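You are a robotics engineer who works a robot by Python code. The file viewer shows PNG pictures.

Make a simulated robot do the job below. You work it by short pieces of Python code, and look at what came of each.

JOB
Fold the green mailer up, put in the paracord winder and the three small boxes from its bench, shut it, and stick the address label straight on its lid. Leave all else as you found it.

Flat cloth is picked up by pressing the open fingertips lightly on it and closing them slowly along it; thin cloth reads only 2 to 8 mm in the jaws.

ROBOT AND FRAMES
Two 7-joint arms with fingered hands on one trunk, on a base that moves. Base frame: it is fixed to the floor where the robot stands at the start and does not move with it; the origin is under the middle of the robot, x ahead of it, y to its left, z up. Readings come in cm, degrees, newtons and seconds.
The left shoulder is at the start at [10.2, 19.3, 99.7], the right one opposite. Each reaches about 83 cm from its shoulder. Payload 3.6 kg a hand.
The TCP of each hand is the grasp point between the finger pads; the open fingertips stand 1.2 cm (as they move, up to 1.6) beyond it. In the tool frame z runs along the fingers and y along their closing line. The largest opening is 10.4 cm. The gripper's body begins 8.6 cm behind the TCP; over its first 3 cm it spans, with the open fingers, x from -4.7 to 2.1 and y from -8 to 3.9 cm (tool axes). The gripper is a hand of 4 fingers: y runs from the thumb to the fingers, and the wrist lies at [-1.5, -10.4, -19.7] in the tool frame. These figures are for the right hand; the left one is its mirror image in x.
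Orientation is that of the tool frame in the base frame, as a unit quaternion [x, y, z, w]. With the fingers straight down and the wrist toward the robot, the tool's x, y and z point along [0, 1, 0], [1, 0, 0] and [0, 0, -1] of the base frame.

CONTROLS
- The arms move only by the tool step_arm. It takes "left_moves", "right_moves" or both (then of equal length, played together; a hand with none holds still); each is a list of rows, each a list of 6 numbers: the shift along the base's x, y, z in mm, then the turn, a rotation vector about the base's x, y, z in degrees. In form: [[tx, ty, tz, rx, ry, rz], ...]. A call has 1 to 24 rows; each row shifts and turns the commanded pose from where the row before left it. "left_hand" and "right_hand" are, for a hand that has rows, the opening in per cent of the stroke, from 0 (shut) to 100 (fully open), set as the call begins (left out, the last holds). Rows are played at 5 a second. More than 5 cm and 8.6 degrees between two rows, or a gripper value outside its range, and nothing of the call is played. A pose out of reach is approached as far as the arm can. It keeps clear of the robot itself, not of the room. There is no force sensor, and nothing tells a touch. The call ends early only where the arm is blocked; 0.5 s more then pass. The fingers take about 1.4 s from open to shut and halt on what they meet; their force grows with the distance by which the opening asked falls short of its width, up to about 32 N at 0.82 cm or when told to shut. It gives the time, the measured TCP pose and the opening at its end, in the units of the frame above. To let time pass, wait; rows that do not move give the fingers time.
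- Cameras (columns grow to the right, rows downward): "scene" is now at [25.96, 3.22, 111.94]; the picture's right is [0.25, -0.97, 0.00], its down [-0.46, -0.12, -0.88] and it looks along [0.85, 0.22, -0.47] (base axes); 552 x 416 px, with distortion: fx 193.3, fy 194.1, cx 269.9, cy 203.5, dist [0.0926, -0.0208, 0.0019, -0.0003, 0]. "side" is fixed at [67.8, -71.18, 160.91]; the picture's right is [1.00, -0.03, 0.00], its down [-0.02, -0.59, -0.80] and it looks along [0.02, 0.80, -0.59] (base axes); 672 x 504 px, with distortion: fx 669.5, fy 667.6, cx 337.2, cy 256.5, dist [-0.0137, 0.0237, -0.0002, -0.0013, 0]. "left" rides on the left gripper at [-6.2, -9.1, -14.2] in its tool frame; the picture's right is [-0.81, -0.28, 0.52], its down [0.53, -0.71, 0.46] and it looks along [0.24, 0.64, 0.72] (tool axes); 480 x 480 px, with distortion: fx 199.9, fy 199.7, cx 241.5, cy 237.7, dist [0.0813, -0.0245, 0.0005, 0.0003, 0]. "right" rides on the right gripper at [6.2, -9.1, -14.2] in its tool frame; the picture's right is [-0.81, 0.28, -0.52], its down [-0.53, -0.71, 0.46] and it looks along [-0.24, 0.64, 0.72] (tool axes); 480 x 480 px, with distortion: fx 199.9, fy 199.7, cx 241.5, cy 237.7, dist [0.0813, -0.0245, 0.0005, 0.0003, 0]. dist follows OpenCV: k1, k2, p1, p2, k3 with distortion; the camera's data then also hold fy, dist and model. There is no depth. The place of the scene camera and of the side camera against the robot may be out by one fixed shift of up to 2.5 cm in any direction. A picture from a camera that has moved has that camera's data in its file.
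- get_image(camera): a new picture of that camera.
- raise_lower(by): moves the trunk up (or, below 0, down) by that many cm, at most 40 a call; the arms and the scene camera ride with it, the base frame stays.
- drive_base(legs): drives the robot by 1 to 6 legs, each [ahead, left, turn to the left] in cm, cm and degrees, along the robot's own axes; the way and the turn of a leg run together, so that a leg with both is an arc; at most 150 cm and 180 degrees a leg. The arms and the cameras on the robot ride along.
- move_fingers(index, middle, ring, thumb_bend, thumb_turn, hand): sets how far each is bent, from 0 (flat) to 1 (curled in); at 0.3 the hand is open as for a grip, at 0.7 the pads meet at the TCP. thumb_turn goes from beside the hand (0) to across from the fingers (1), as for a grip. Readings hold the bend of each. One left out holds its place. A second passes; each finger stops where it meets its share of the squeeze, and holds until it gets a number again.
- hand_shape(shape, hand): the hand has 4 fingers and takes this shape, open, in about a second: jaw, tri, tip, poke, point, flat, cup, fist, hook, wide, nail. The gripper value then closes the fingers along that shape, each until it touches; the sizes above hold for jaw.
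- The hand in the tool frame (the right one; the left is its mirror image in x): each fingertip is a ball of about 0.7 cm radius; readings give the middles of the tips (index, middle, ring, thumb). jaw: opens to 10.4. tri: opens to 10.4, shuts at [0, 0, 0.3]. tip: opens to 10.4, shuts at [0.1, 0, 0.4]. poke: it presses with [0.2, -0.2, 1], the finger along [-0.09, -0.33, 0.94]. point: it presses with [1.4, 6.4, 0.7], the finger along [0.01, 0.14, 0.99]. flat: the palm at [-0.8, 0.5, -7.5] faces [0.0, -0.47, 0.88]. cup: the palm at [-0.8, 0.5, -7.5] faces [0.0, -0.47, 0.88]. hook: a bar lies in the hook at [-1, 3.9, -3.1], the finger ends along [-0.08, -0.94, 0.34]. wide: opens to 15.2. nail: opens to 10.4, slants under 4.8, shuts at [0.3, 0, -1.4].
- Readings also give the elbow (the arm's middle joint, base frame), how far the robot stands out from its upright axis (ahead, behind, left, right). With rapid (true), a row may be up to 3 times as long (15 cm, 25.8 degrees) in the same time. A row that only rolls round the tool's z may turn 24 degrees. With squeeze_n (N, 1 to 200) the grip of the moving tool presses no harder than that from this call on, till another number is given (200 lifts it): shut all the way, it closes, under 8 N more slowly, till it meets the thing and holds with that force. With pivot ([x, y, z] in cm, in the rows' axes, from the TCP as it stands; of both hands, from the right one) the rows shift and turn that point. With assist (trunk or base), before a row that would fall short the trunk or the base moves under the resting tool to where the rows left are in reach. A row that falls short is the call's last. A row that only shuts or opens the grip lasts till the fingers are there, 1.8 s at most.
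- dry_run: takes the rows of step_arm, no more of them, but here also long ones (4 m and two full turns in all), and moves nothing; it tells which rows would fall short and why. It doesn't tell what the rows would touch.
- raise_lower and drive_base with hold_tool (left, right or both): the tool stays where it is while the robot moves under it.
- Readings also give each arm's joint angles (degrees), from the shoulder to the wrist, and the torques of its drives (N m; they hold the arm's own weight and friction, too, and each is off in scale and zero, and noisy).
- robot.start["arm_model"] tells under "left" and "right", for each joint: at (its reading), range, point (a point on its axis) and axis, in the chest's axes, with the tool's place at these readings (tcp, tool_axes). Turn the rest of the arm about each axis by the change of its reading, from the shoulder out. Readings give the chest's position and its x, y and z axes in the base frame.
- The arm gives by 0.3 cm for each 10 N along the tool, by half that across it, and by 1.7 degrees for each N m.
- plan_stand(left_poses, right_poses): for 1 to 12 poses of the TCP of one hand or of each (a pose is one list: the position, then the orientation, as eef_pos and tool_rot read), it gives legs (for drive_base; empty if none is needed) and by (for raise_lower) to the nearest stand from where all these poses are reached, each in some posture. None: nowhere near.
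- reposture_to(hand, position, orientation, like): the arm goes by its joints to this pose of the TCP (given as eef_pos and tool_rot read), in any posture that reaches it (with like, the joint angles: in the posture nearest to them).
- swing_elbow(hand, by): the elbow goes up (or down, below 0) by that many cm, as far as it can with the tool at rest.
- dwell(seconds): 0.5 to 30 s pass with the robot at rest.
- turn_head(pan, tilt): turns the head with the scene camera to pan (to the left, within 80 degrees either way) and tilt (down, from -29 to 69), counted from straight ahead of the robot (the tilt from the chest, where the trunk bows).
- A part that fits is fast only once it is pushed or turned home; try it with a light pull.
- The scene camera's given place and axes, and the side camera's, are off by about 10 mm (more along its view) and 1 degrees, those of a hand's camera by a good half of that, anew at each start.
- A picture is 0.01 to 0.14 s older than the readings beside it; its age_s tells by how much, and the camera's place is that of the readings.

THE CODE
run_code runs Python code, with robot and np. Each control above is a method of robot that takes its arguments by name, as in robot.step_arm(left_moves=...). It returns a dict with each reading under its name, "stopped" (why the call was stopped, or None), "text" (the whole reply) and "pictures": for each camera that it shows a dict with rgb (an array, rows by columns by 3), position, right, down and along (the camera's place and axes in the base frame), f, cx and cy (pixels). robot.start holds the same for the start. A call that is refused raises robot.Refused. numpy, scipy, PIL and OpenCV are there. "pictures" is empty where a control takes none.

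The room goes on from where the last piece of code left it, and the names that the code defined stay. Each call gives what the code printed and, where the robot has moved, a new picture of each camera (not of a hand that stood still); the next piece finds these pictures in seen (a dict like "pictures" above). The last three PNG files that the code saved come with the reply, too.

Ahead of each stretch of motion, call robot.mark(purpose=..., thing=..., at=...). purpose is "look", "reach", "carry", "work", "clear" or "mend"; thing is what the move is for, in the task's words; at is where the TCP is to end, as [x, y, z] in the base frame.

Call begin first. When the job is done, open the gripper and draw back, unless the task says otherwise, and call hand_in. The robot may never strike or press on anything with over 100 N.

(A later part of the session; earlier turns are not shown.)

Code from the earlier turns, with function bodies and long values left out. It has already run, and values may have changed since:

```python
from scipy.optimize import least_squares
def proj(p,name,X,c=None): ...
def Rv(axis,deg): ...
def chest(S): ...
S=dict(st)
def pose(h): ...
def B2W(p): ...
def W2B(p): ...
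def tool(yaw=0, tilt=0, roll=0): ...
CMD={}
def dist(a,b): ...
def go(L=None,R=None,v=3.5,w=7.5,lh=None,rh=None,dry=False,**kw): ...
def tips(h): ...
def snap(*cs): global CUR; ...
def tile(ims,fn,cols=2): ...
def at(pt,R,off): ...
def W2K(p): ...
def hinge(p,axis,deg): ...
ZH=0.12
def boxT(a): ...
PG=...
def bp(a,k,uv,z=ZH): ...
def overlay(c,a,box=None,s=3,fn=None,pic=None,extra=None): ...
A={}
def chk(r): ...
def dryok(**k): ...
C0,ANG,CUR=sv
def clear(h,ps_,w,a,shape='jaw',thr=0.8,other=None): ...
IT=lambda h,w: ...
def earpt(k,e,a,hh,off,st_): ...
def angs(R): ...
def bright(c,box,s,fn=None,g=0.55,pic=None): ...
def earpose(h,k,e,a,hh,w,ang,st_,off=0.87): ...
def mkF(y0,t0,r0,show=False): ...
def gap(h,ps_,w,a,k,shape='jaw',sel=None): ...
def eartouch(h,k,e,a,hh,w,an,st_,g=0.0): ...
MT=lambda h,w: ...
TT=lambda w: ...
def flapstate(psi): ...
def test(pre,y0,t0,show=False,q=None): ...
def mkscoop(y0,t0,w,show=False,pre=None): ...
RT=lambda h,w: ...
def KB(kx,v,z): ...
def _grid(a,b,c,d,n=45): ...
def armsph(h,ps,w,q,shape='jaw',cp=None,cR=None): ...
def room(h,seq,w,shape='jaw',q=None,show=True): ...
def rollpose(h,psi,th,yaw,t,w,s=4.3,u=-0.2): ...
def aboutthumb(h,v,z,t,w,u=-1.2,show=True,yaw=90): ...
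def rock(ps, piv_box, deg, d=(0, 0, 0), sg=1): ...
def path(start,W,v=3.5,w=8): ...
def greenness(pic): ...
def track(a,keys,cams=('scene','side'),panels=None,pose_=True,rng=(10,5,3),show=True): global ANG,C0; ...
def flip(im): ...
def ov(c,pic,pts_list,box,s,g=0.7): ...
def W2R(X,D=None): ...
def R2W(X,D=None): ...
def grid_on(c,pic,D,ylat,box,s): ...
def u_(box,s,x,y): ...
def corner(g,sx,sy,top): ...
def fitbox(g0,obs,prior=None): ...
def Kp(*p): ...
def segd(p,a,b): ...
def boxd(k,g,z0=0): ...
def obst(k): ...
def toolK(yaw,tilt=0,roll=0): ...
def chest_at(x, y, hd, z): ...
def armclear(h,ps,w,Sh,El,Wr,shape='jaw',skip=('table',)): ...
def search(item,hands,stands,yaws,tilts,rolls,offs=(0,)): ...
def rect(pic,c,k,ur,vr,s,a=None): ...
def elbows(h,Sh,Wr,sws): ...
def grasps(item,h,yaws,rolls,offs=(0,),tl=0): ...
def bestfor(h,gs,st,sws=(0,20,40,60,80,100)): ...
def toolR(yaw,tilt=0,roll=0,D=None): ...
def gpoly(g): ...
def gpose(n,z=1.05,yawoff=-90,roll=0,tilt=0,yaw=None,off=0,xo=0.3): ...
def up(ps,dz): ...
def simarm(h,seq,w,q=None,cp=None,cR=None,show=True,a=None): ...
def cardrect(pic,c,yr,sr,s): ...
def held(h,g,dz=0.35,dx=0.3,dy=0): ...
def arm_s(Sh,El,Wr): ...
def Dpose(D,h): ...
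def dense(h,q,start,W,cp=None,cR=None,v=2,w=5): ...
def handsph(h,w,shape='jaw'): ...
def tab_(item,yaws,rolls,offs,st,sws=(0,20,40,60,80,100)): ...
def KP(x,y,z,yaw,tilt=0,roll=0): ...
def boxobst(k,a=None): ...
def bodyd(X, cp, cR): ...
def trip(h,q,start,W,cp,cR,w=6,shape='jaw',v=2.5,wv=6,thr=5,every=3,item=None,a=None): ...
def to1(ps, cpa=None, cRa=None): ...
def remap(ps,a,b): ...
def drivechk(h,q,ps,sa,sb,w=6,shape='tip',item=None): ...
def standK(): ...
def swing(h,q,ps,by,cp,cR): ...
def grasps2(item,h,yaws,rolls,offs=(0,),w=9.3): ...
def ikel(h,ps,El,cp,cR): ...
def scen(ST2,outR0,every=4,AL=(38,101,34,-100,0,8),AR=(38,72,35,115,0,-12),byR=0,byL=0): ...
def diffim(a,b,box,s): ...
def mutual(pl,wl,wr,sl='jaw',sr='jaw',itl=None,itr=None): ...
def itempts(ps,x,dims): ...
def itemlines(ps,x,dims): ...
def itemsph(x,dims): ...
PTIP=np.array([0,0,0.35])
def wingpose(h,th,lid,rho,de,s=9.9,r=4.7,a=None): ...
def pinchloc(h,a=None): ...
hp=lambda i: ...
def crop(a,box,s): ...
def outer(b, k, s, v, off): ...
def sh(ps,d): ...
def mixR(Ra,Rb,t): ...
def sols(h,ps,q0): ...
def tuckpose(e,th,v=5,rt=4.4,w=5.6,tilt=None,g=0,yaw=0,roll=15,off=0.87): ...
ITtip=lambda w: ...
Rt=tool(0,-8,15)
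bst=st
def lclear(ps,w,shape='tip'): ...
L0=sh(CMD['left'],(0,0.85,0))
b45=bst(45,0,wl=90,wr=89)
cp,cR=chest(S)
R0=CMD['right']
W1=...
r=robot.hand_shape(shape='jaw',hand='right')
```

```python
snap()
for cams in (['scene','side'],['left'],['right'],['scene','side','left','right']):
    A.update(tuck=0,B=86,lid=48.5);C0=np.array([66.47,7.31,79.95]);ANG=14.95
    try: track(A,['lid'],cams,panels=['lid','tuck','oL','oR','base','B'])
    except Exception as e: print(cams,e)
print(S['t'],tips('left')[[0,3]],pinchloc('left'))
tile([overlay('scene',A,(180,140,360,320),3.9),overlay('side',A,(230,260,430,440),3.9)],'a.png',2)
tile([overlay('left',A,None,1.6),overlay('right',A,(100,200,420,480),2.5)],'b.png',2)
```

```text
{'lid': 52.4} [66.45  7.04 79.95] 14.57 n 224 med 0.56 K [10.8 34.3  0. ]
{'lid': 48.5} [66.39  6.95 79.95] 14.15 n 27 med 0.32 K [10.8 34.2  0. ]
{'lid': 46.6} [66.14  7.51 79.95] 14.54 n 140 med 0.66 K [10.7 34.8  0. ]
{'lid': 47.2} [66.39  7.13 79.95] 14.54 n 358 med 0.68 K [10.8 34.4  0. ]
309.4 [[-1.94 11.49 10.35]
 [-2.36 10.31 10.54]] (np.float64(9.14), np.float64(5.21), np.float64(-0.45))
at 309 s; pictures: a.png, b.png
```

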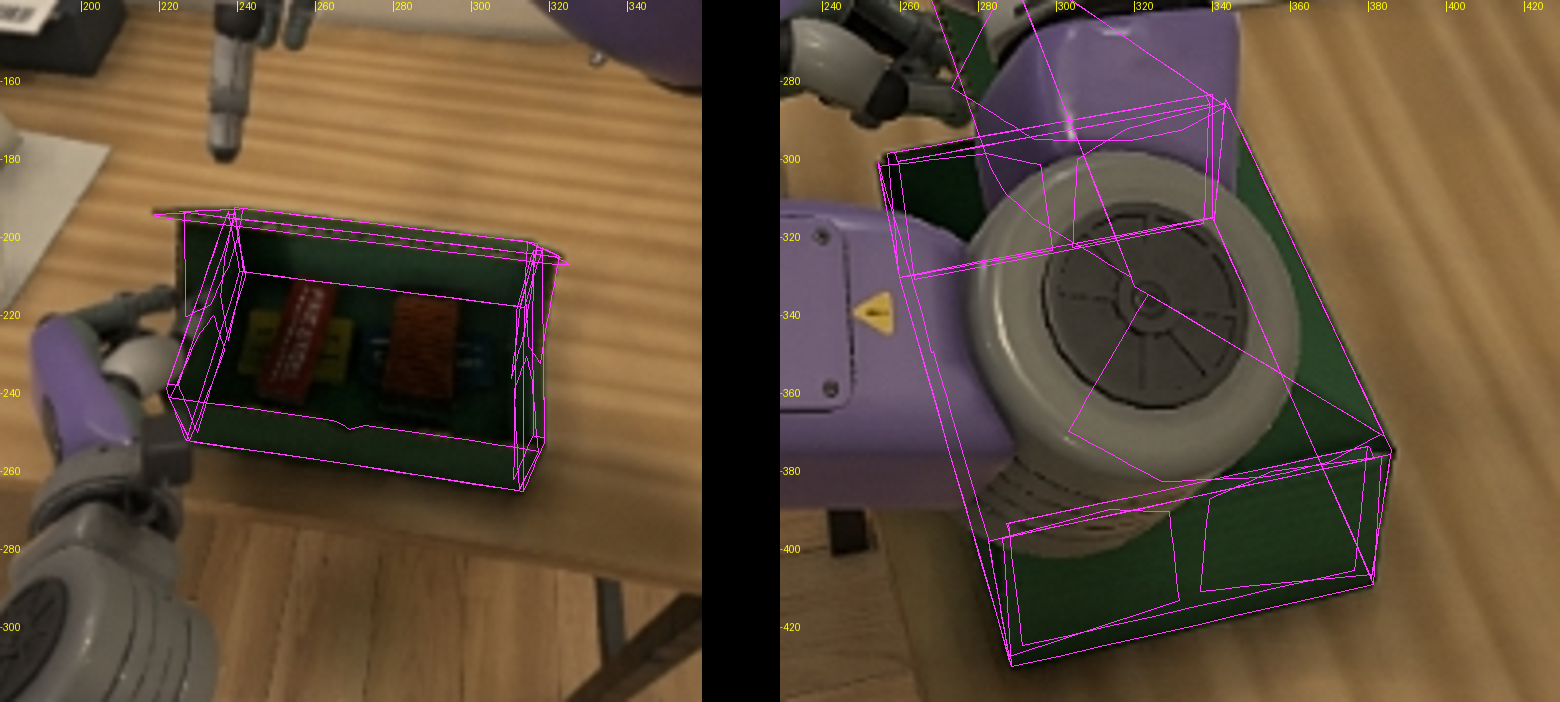

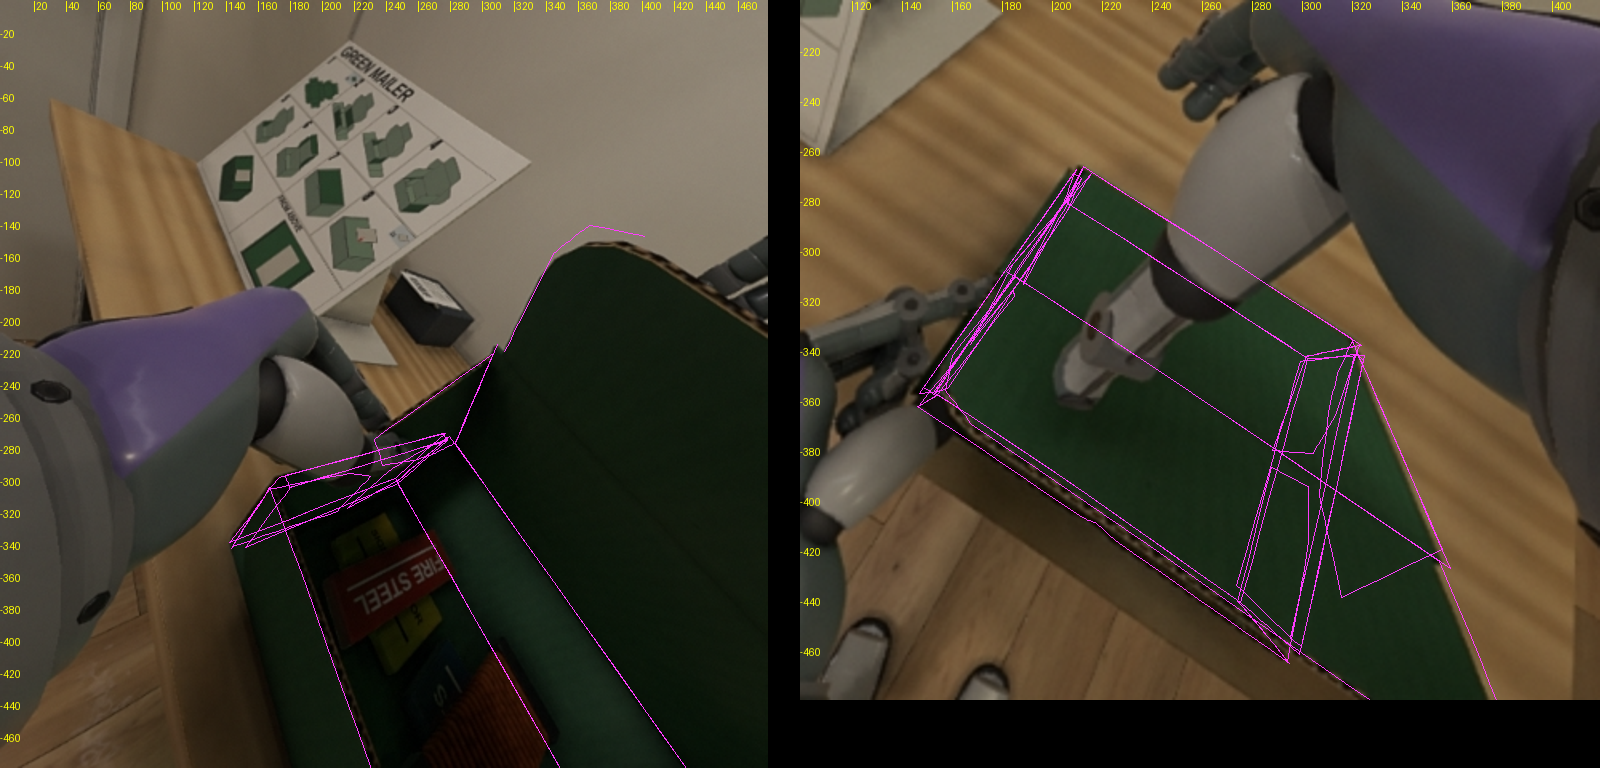

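```python
C0=np.array([66.33,7.33,79.95]);ANG=14.55;A.update(B=86,lid=48.3,tuck=0)
def dz(ps,d=-0.3): return (ps[0]+[0,0,d],ps[1])
KEY=((45.7,-10,-8),(45.7,2,-8),(45.3,20,-6),(45,40,-4),(44.5,62,0.5))
SW=[dz(tuckpose(e,th,v=6.8,tilt=t)[0]) for e,th,t in KEY]
print([W2B(p[0]).round(1) for p in [CMD['right']]+SW],[tuckpose(e,th,v=6.8,tilt=t)[3] for e,th,t in KEY])
cp,cR=chest(S)
q2=trip('right',S['right_joint angles'],CMD['right'],SW,cp,cR,w=5.6,shape='jaw',v=2.5,wv=7,every=2,a=bst(44.5,62))
print(mutual({'left':[CMD['left']],'right':[SW[-1]]},0.3,5.6,'tip','jaw'),clear('left',pose('left'),0.3,bst(44.5,62,wl=89),'tip',1.5))
print(dryok(R=SW,v=[0.8,0.8,0.8,0.8,0.8]))
```

```text
[array([ 1.9,  7.1, 24.5]), array([-0.2,  6.9, 21.2]), array([-1. ,  6.9, 20.7]), array([-2.1,  6.8, 19.7]), array([-2.9,  6.8, 18.4]), array([-3.1,  6.7, 16.8])] [np.float64(4.82), np.float64(3.91), np.float64(2.65), np.float64(1.33), np.float64(0.36)]
0 [12. 42. 23.] [  94   15  -60  109   46 -102   83]  el [ 3.  9. 29.] box/thtip:4.9
2 [10. 41. 21.] [  91   15  -62  114   43 -104   89]  el [ 2.  9. 28.] box/thtip:3.3
4 [ 8. 41. 18.] [  88   16  -67  119   36 -105   94]  el [ 2.  8. 26.] box/ringtip:1.2
5 [ 8. 41. 17.] [  87   16  -71  122   29 -105   96]  el [ 1.  8. 25.] box/thtip:-0.3
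worst {'box': (-0.3, 'thtip', 5)}
(3.6, 0, 'thbase', 'thtip') thtip/wL:-0.6 thumb/wL:-0.2 idxtip/wL:0.5 ring/sL:0.6 ring/oL:0.6 ringtip/sL:0.7 ringtip/oL:0.7 mid/wL:0.8 midtip/wL:0.8 ring/iL:1.0 ringtip/iL:1.0 ring/eFL:1.2 ringtip/eFL:1.2 thbase/tuck:1.2 thbase/wL:1.5
dry 13 every row is in reach
right fingertips at the last pose, as now bent (base frame): [[67.1, 15.1, 96.9], [67.0, 13.5, 96.4], [67.4, 11.9, 96.3], [55.9, 11.7, 96.8]]
True
at 309 s; pictures: scene, side
```

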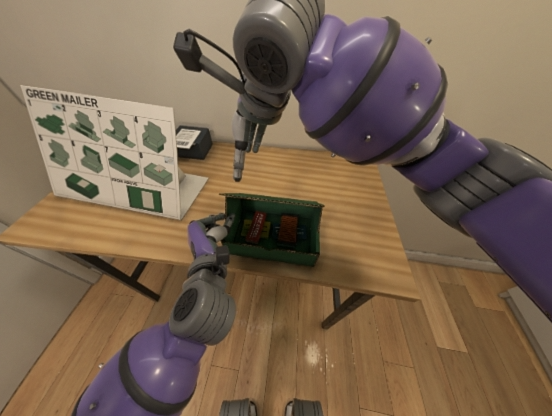

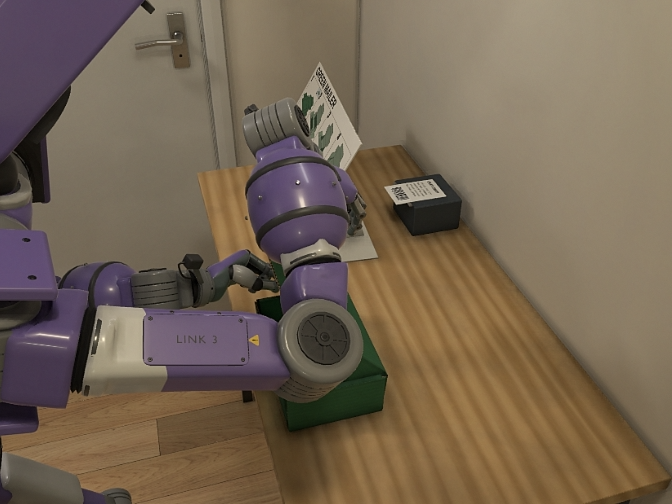

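```python
KEY=((45.7,-10,-8),(45.7,2,-8),(45.3,20,-6),(45,40,-4),(44.5,60,0))
SW=[dz(tuckpose(e,th,v=6.8,tilt=t)[0]) for e,th,t in KEY]
robot.mark(purpose='reach',thing="green mailer's tuck flap",at=[float(x) for x in SW[0][0]])
r=go(R=SW[:1],v=0.8,rh=54)
print(S['right_width'],tips('right')[[0,3]])
robot.mark(purpose='work',thing="green mailer's tuck flap",at=[float(x) for x in SW[-1][0]])
r=go(R=SW[1:],v=0.8)
snap();A.update(tuck=55,lid=50)
track(A,['lid','tuck'],['scene','side','left','right'],panels=['lid','tuck','oL','oR','base','B'])
print(S['right_width'],S['left_width'],S['right_joint angles'],S['chest position'],pinchloc('left'))
for h in ('left','right'): print(h,tips(h)[[0,2,3]],W2B(pose(h)[0])-W2B(CMD[h][0]),dist(pose(h),CMD[h]))
tile([overlay('scene',A,(180,140,360,320),3.9),overlay('side',A,(230,260,430,440),3.9)],'a.png',2)
tile([overlay('left',A,None,1.6),overlay('right',A,(60,160,420,480),2.3)],'b.png',2)
```

```text
5.54 [[ 3.11  7.77 20.77]
 [-3.72  6.9  21.56]]
{'lid': 50.9, 'tuck': 70.7} [66.12  7.75 79.95] 7.16 n 153 med 0.89 K [10.7 35.1  0. ]
5.92 0.02 [87.8, 16.2, -69.6, 121.5, 31.3, -105.1, 96.5] [27.19, -8.76, 120.33] (np.float64(9.9), np.float64(5.88), np.float64(0.43))
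left [[ -3.09  10.62   9.98]
 [-10.59  11.24  10.24]
 [ -3.6    9.41   9.66]] [ 0.15  0.1  -0.29] (np.float64(0.34152445105245083), np.float64(0.25537424765349315))
right [[-0.67  7.03 17.42]
 [-0.19  3.74 16.79]
 [-8.    5.47 17.45]] [-0.13  0.01  0.66] (np.float64(0.671929122349716), np.float64(0.8954836702146498))
at 313 s; pictures: scene, right, side, a.png, b.png
```

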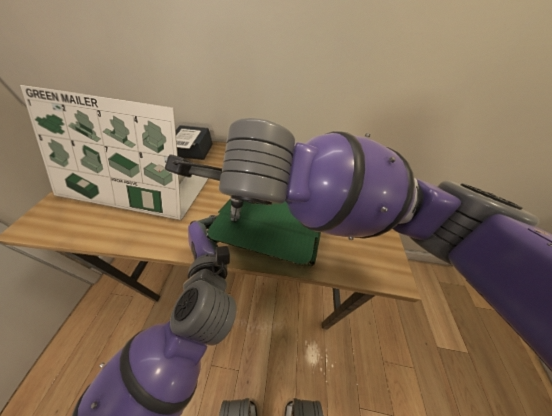

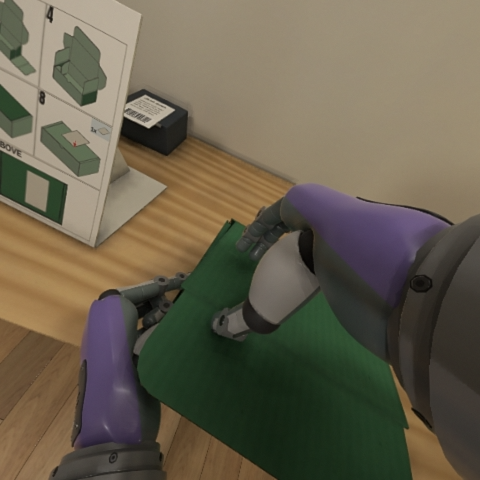

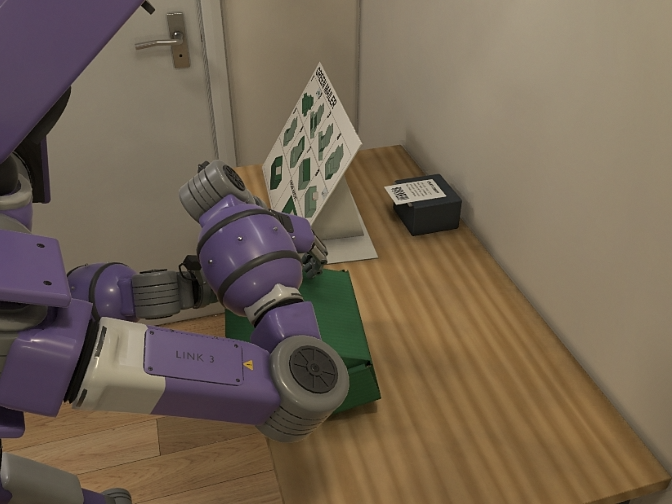

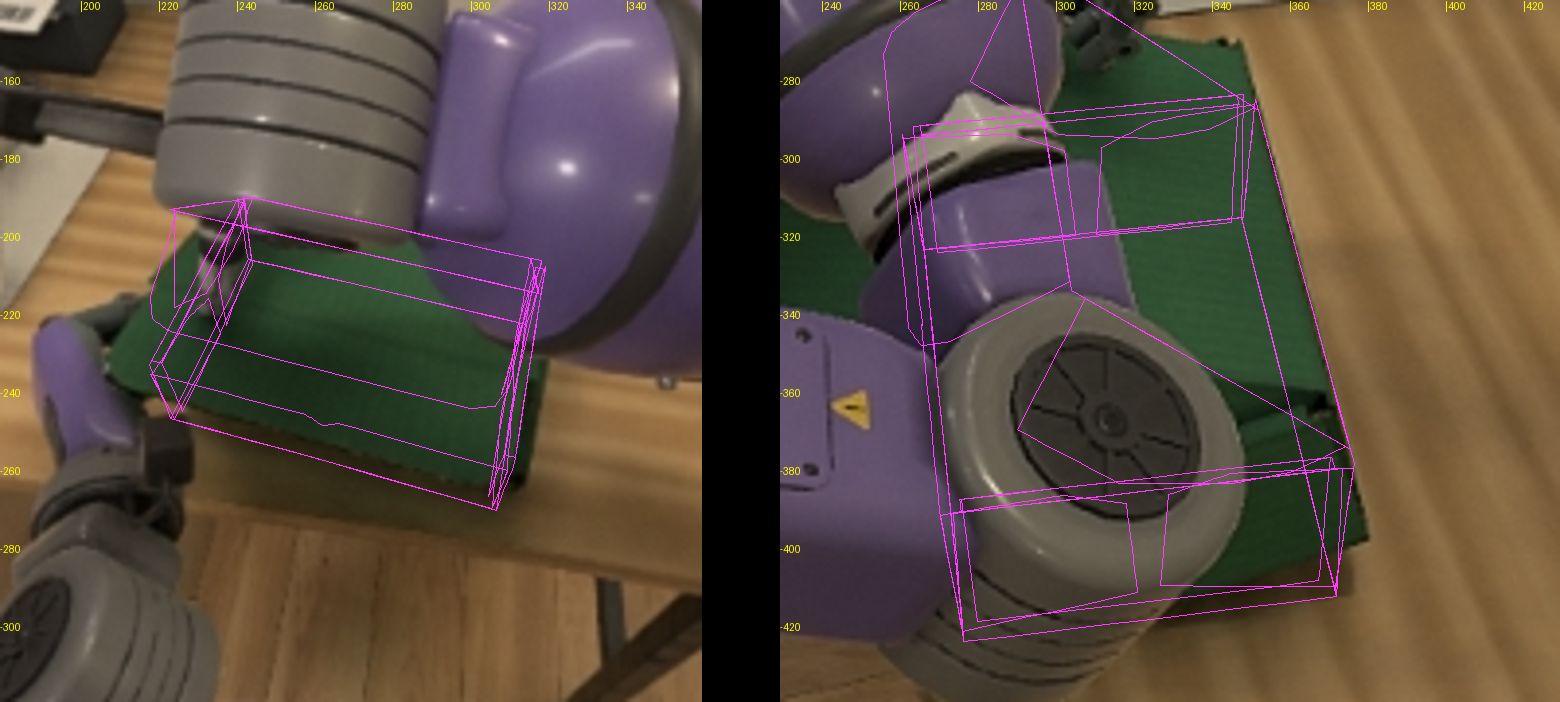

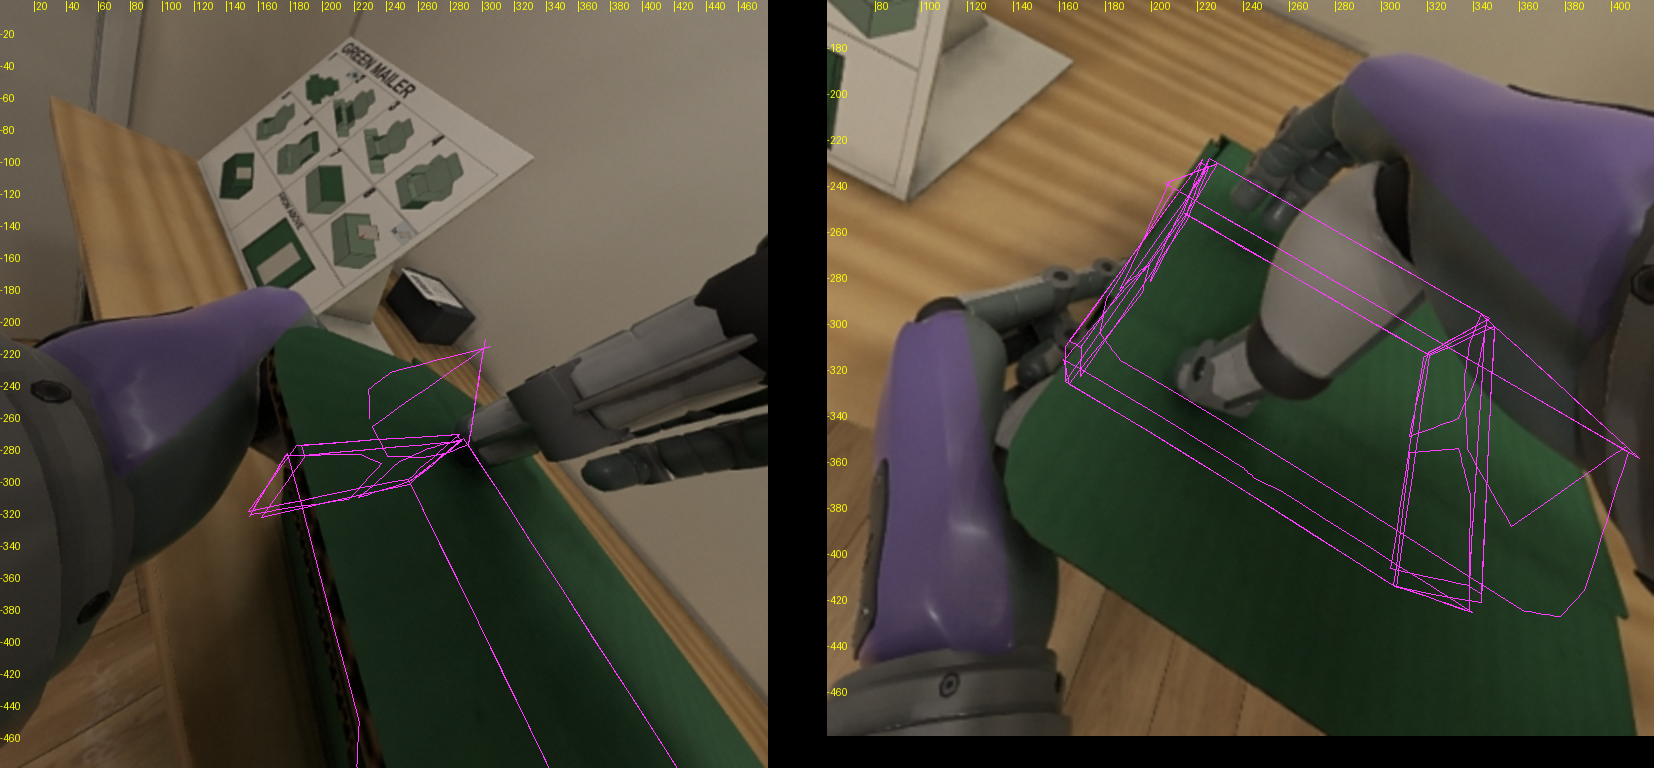

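```python
_boxT0=boxT
def boxT(a):
    M=_boxT0(a)
    if a.get('pitch',0) or a.get('roll',0) or a.get('lift',0):
        G=hinge([-7.4,0,0],[0,-1,0],a.get('pitch',0))@hinge([0,0,0],[1,0,0],a.get('roll',0));G=G.copy();G[2,3]+=a.get('lift',0)
        M={k:G@m for k,m in M.items()}
    return M
C0=np.array([66.33,7.33,79.95]);ANG=12
A.update(pitch=10,roll=0,lift=0,lid=55,tuck=35)
print(bp(A,'base',[(7.4,0),(-7.4,0)]))
tile([bright('scene',(180,160,360,300),4.5,None,0.7),bright('side',(210,240,410,440),3.2,None,0.7)],'a.png',2)
tile([bright('left',(100,150,480,480),2.2,None,0.55),bright('right',(60,180,440,480),2.2,None,0.7)],'b.png',2)
```

```text
[[ 7.15  0.    2.69]
 [-7.42  0.    0.12]]
at 313 s; pictures: a.png, b.png
```

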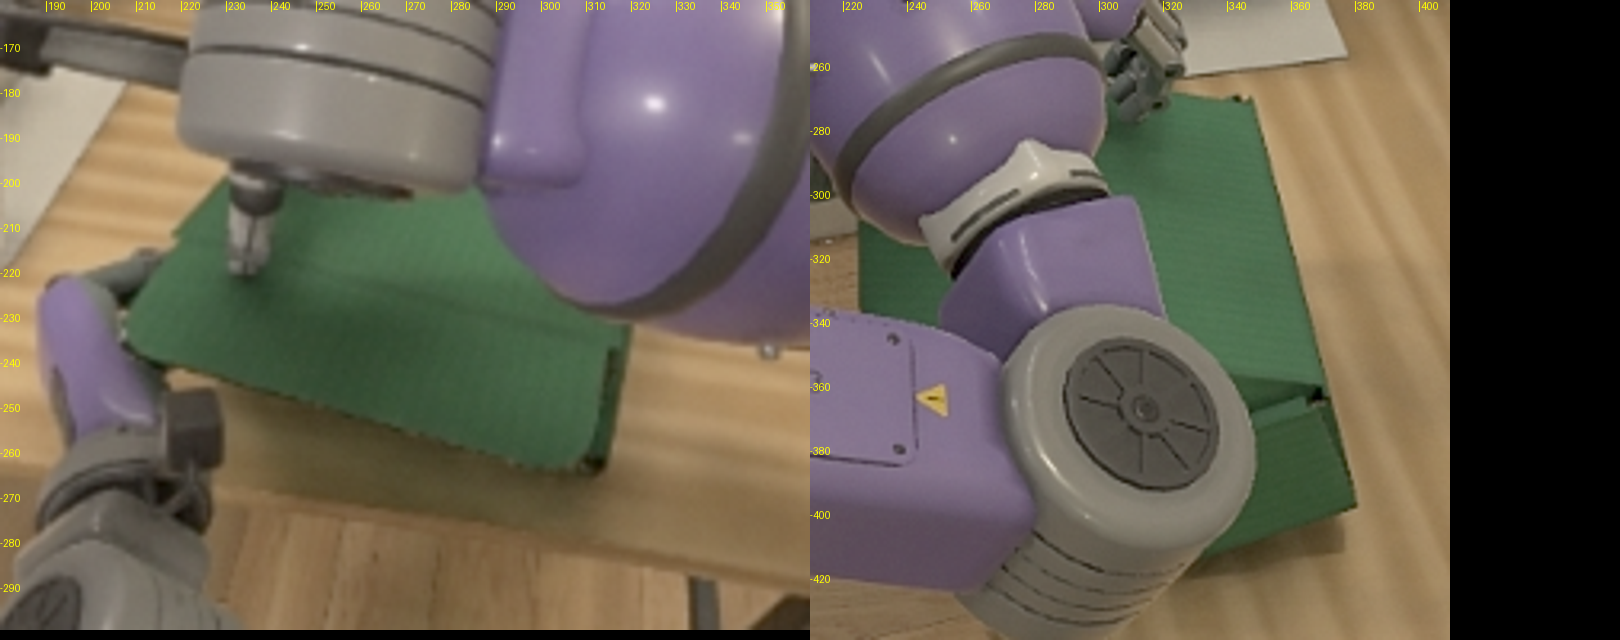

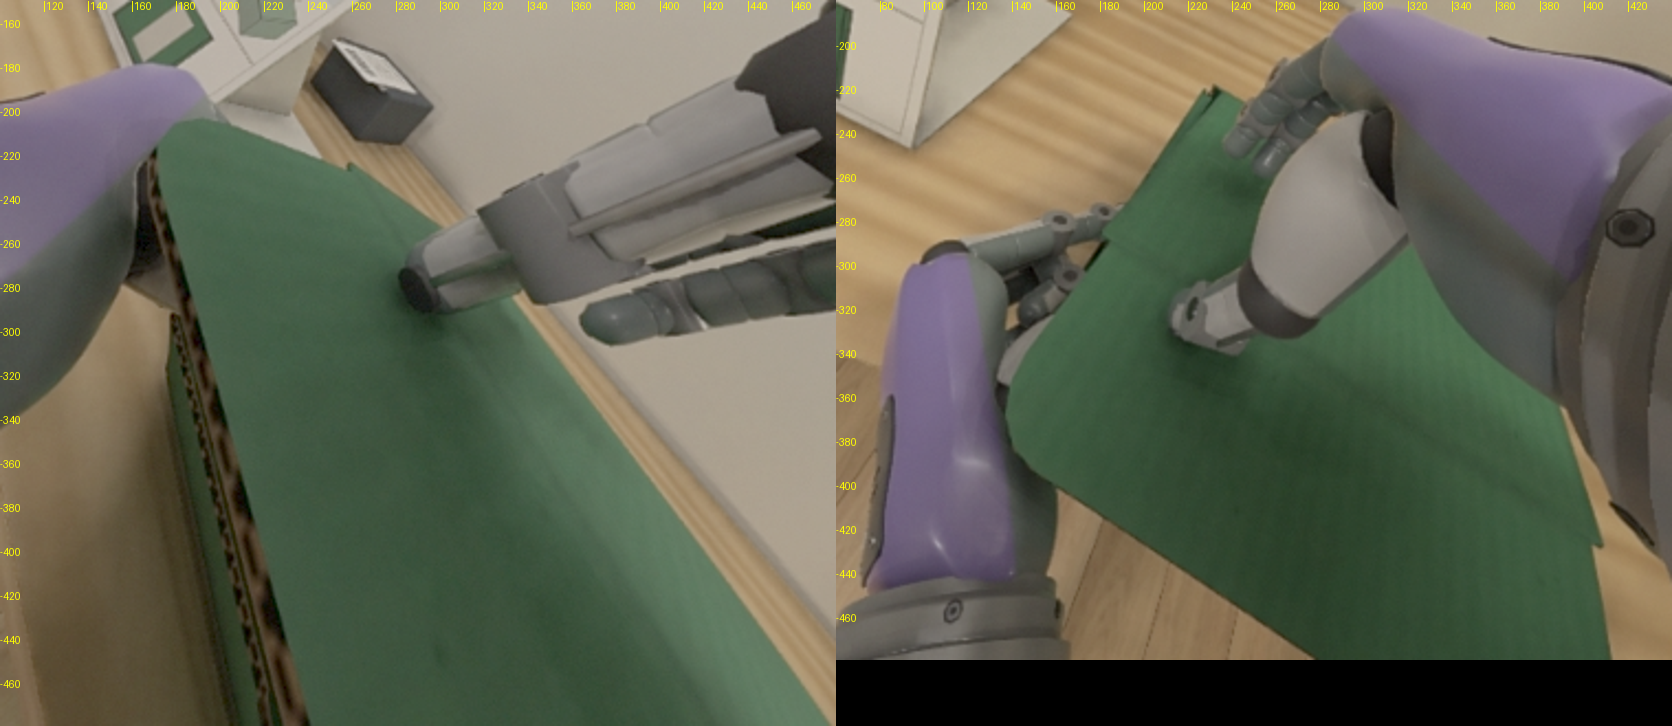

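```python
OBS=[('side','B',(14.65,11.2),(347.5,269.5)),('side','B',(14.65,-11.2),(370.5,363)),('side','base',(7.4,-11.5),(380.5,397.5)),
('right','B',(14.65,11.2),(231.5,218)),('right','lid',(29,10.45),(181,284)),('right','lid',(29,-10.45),(408,427.5)),
('scene','lid',(29,10.45),(217.8,211)),('left','lid',(29,10.45),(258,224)),('scene','tuck',(35.15,9.5),(207.5,234)),('scene','tuck',(35.15,-9.5),(308.5,261.5)),('right','tuck',(35.15,9.5),(139,378))]
keys=['pitch','roll','lift','lid','tuck']
def res(x):
    global C0,ANG
    C0=np.array([x[0],x[1],79.95]);ANG=x[2];b=dict(A,**dict(zip(keys,x[3:])))
    return np.concatenate([proj(CUR[c],c,B2W(bp(b,k,m)))[0]-px for c,k,m,px in OBS])
s_=least_squares(res,[66,7,12,10,0,0,55,10],loss='soft_l1');print(s_.x.round(1),res(s_.x).round(1));A.update(dict(zip(keys,s_.x[3:])))
track(A,keys,['scene','side','left','right'],panels=['lid','tuck','oL','oR','base','B'],rng=(5,3))
print('bottom corners',bp(A,'base',PG['base']).round(1),'K',W2K(B2W(bp(A,'base',PG['base']))).round(1))
print('e rel box',180-A['B']-A['lid'],'pinch',pinchloc('left'))
for h in ('left','right'): print(h,tips(h).round(1))
print(clear('left',pose('left'),0.3,A,'tip',1.0));print(clear('right',pose('right'),5.9,A,'jaw',2.5))
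tile([overlay('scene',A,(180,140,360,320),3.9),overlay('side',A,(210,240,410,440),3.5)],'a.png',2)
tile([overlay('left',A,None,1.6),overlay('right',A,(60,160,420,480),2.3)],'b.png',2)
```

```text
[68.   7.7  6.5 18.6  1.9 -0.5 57.8  5.1] [-2.5 -1.3 -0.8  2.  -0.2 -0.7  0.9  0.   3.7  2.6  0.6 -1.1  0.4  1.8 -1.6 -1.5 -0.4  1.1 -0.   2.7  0.3 -6.3]
{'pitch': 16.2, 'roll': -0.0, 'lift': 0.2, 'lid': 61.1, 'tuck': 8.0} [67.85  7.6  79.95] 6.42 n 297 med 0.34 K [12.3 34.5  0. ]
bottom corners [[ -7.4 -11.5   0.3]
 [ -7.4  11.5   0.3]
 [  6.8  11.5   4.4]
 [  6.8 -11.5   4.4]] K [[ 3.3 24.2  0.4]
 [ 6.7 46.9  0.4]
 [20.7 44.8  4.5]
 [17.3 22.1  4.5]]
e rel box 32.9 pinch (np.float64(9.49), np.float64(4.63), np.float64(0.13))
left [[ -4.9  10.9  10. ]
 [-11.2  11.6  11.5]
 [-12.4  11.5  10.2]
 [ -5.4   9.7   9.7]]
right [[-2.5  7.4 17.4]
 [-2.2  5.7 16.9]
 [-1.9  4.1 16.8]
 [-9.8  5.7 17.5]]
thtip/wL:-0.2 idxtip/wL:0.2 ring/sL:0.2 ring/iL:0.2 ring/oL:0.2 ringtip/sL:0.2 ringtip/iL:0.2 idxtip/sL:0.2 idxtip/oL:0.2 mid/wL:0.3 ringtip/oL:0.3 midtip/wL:0.3 idxtip/iL:0.4 thumb/wL:0.5 ring/eFL:0.5 ringtip/eFL:0.6 ring/F:0.6 ringtip/F:0.7 palm/tuck:0.7 thtip/iL:0.8 thtip/sL:0.8 idxtip/eFL:1.0 ring/wL:1.0
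thtip/tuck:0.8 thtip/lid:1.2 ringtip/lid:2.2 midtip/lid:2.2 thumb/tuck:2.2
at 313 s; pictures: a.png, b.png
```

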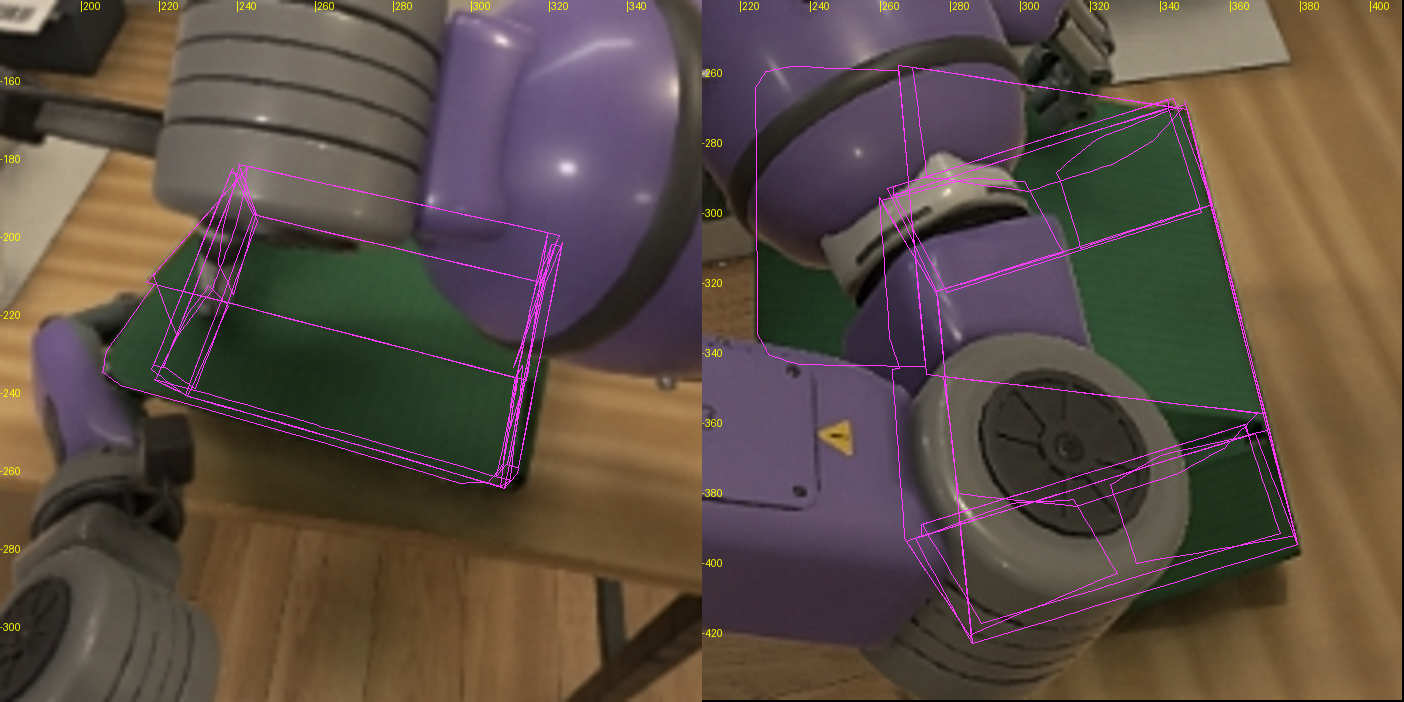

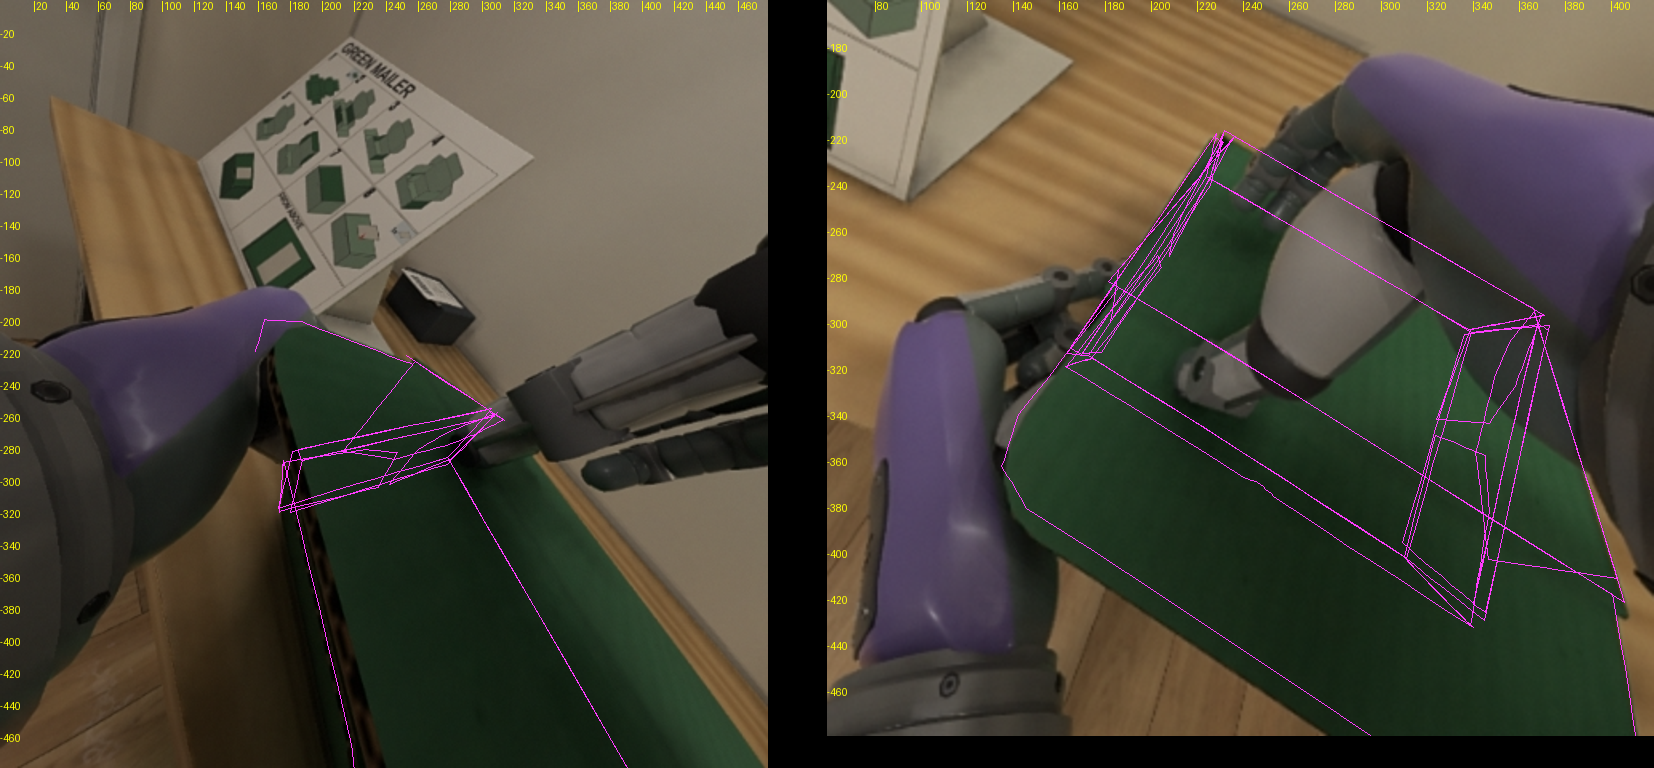

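```python
from scipy.optimize import brentq
ATIP=dict(A);C0T=C0.copy();ANGT=ANG
def roofpose(e,th,w,v=6.8,rt=4.4,phi=15,g=0,yaw=0,off=0.87,tilt=None,a=None):
    b=dict(bst(e,th,a=a,wl=89,wr=89),pitch=0,roll=0,lift=0);Tc=outer(b,'tuck',29+rt,v,off);Mi=np.linalg.inv(boxT(b)['lid'])
    n,c0,r0=handsph('right',w,'jaw');sel=[i for i,x in enumerate(n) if x in('idxtip','midtip','ringtip')]
    def mk(t): return at(Tc,tool(yaw,t,0)@Rv([0,1,0],phi),TT(w))
    def loc(t):
        p,R=mk(t);c=W2B(p+c0[sel]@R.T);l=np.c_[c,np.ones(len(c))]@Mi.T;d=ZH-l[:,2]-0.15-r0[sel];i=d.argmin();return d[i],l[i,0]-14.65,l[i,1],n[sel[i]]
    if tilt is None: tilt=brentq(lambda t:loc(t)[0]-g,-70,70)
    return mk(tilt),b,round(tilt,1),[round(float(x),1) if not isinstance(x,str) else x for x in loc(tilt)]
C0=np.array([66.33,7.33,79.95]);ANG=14.5
cp,cR=chest(S)
for phi in (15,35,50,65):
    ps,b,t,l=roofpose(45,3,15.2,phi=phi);print('phi',phi,t,l,W2B(ps[0]).round(1),clear('right',ps,15.2,b,'jaw',1.0))
    for s_ in sols('right',ps,S['right_joint angles']): print('    ',s_)
C0=C0T.copy();ANG=ANGT
```

```text
phi 15 -43.1 [0.0, 2.4, 4.0, 'ringtip'] [ 0.3  7.1 14.6] thtip/tuck:0.0 ringtip/lid:0.0 midtip/lid:0.1 idxtip/lid:0.5 thumb/tuck:0.7 ring/lid:0.9
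     [  84    6  -47   80   58 -108   74] e0.0 el[-10 -22  25]
     [ 99  15 -72  80  80 -91  80] e0.0 el[ -7 -25  31]
     [ 121   15 -106   80  107  -67   79] e0.0 el[ -6 -25  42]
     [ 142    1 -141   80  148  -46   60] e0.0 el[ -9 -19  51]
phi 35 -39.8 [0.0, 2.4, 4.3, 'ringtip'] [ 0.8  7.5 15. ] thtip/tuck:0.0 ringtip/lid:0.0 thumb/tuck:0.6 midtip/lid:0.7 ring/lid:0.7
     [ 75  15 -44  95  59 -93  86] e0.0 el[-12 -27  21]
     [ 94  26 -72  95  77 -73  95] e0.0 el[ -8 -32  30]
     [ 125   25 -113   95  103  -43   95] e0.0 el[ -7 -31  43]
     [ 145    9 -145   95  154  -21   63] e0.0 el[ -9 -23  53]
phi 50 -37.7 [0.0, 2.3, 4.7, 'ringtip'] [ 1.1  7.8 15.4] ringtip/lid:0.0 thtip/tuck:0.0 thumb/tuck:0.5 ring/lid:0.5
     [ 68  21 -43 104  56 -80  95] e0.0 el[-14 -30  19]
     [ 92  34 -75 104  71 -56 107] e0.0 el[-10 -35  29]
     [ 129   28 -123  104   87  -23  118] e0.0 el[ -7 -33  44]
     [ 143   16 -144  104  123   -4   95] e0.0 el[ -8 -27  51]
phi 65 -36.0 [-0.0, 2.3, 5.3, 'ringtip'] [ 1.4  7.9 15.8] ringtip/lid:-0.0 thtip/tuck:0.0 ring/lid:0.3 thumb/tuck:0.3
     [ 62  26 -44 111  52 -64 105] e0.0 el[-17 -34  17]
     [ 92  39 -83 111  56 -39 127] e0.0 el[-11 -38  29]
     [ 124   33 -124  111   35  -17  171] e0.0 el[ -8 -35  42]
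     [ 124   33 -124  111   35  -17  171] e0.1 el[ -8 -35  42]
at 313 s; pictures: none, as the robot has not moved
```

```python
BK=[SW[3],SW[2],SW[1],SW[0]]
robot.mark(purpose='mend',thing="green mailer, let back down flat",at=[float(x) for x in BK[-1][0]])
r=go(R=BK,v=0.7)
snap()
tile([bright('scene',(180,160,360,300),4.5,None,0.7),bright('side',(210,220,410,440),3.0,None,0.7)],'a.png',2)
for h in ('left','right'): print(h,W2B(pose(h)[0])-W2B(CMD[h][0]),S[h+'_width'])
```

```text
left [ 0.06  0.08 -0.1 ] 0.02
right [0.02 0.01 0.26] 5.64
at 316 s; pictures: scene, right, side, a.png
```

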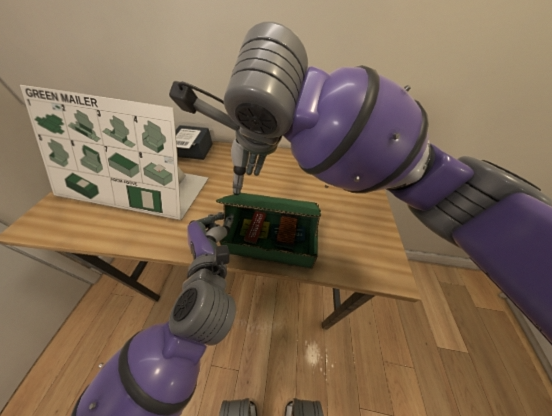

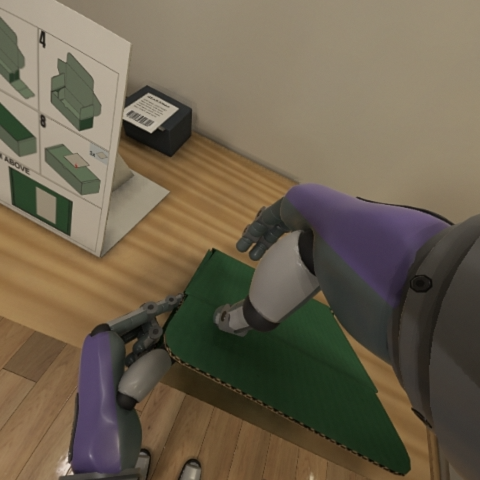

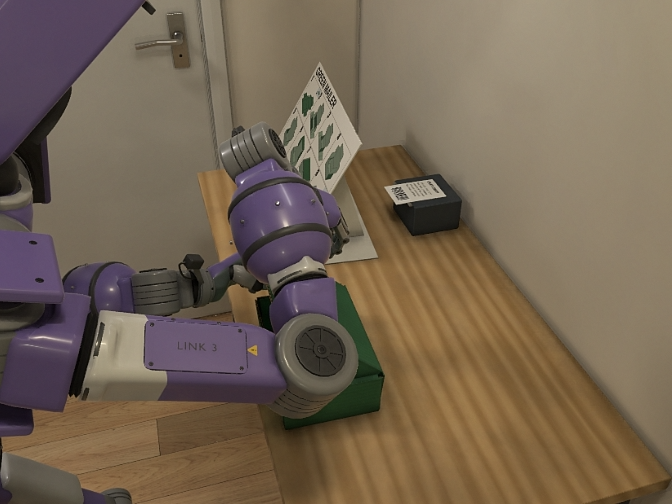

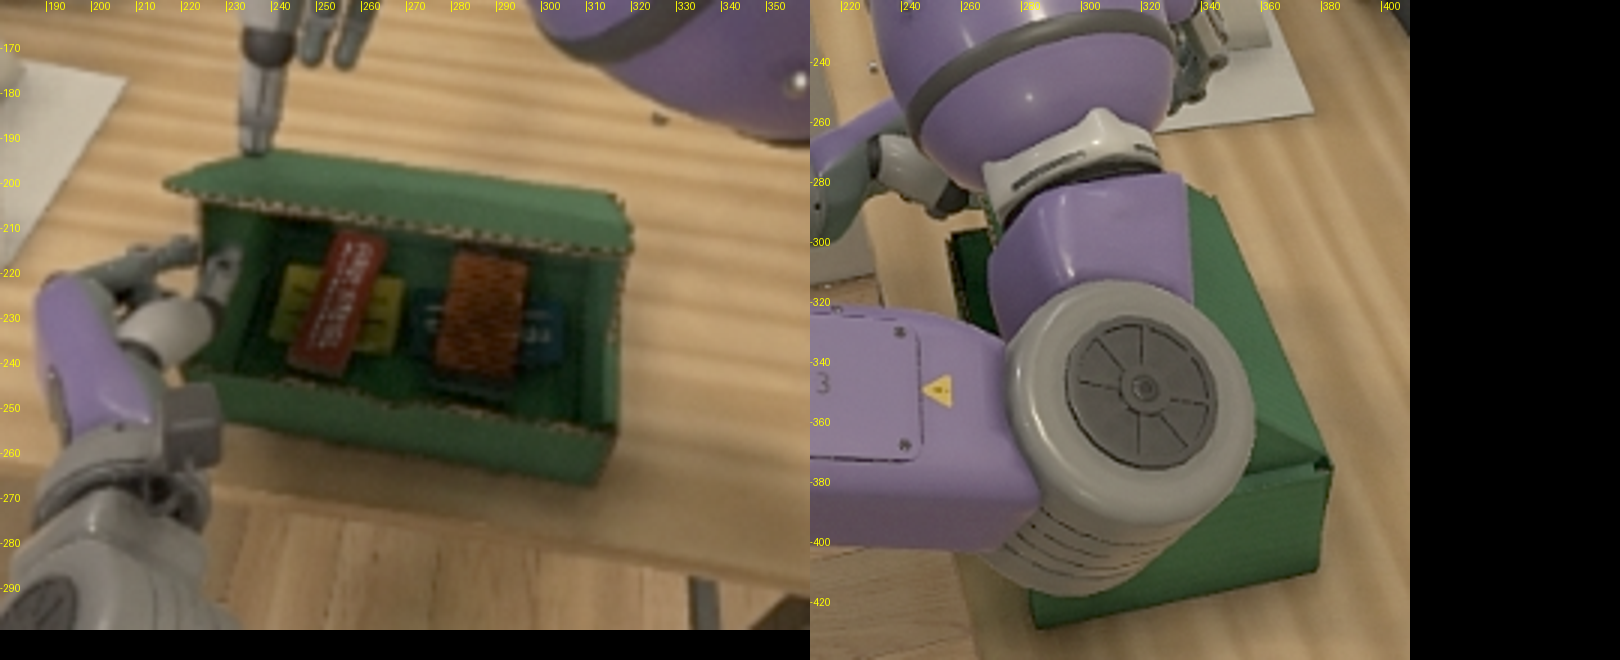

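```python
A.update(pitch=0,roll=0,lift=0,lid=50,tuck=6,B=86);C0=np.array([66.2,7.3,79.95]);ANG=13.5
track(A,['lid','tuck'],['scene','side','left','right'],panels=['lid','tuck','oL','oR','base','B'])
print('e',180-A['B']-A['lid'],pinchloc('left'),tips('left').round(1),angs(pose('left')[1]))
tile([overlay('scene',A,(180,140,360,320),3.9),overlay('side',A,(210,240,410,440),3.5)],'a.png',2)
tile([overlay('left',A,None,1.6),overlay('right',A,(60,160,420,480),2.3)],'b.png',2)
pl_,Rl_=pose('left');pin=pl_+Rl_@PTIP
for dde,dyaw in ((0,0),(-5,0),(-10,0),(-10,-8),(0,-8)):
    R_=Rv([0,0,1],dyaw)@Rl_@Rv([0,1,0],dde);ps=(pin-R_@PTIP,R_)
    print(dde,dyaw,np.round(angs(R_)),[(th,round(gap('left',ps,0.3,bst(44.5,th),'tuck','tip'),1)) for th in (60,70,80,90,100)],'wall',round(gap('left',ps,0.3,bst(44.5,0),'sL','tip'),1))
```

```text
{'lid': 54.5, 'tuck': -8.8} [66.16  7.29 79.95] 13.05 n 420 med 0.63 K [10.6 34.6  0. ]
e 39.5 (np.float64(9.61), np.float64(4.21), np.float64(-0.42)) [[-1.9 11.6 10.2]
 [-8.1 12.7 11.6]
 [-9.4 12.7 10.4]
 [-2.4 10.2 10.2]] [ 74.1  -0.4 -67.2]
0 0 [ 74.  -0. -67.] [(60, np.float64(1.4)), (70, np.float64(0.9)), (80, np.float64(0.4)), (90, np.float64(0.1)), (100, np.float64(-0.1))] wall 0.4
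-5 0 [ 74.  -0. -72.] [(60, np.float64(2.0)), (70, np.float64(1.4)), (80, np.float64(0.9)), (90, np.float64(0.5)), (100, np.float64(0.2))] wall 0.1
-10 0 [ 74.  -1. -77.] [(60, np.float64(2.7)), (70, np.float64(2.0)), (80, np.float64(1.4)), (90, np.float64(0.9)), (100, np.float64(0.6))] wall -0.3
-10 -8 [ 66.  -1. -77.] [(60, np.float64(3.1)), (70, np.float64(2.4)), (80, np.float64(1.8)), (90, np.float64(1.3)), (100, np.float64(0.7))] wall 0.1
0 -8 [ 66.  -0. -67.] [(60, np.float64(2.0)), (70, np.float64(1.4)), (80, np.float64(0.9)), (90, np.float64(0.5)), (100, np.float64(0.3))] wall 0.7
at 316 s; pictures: a.png, b.png
```

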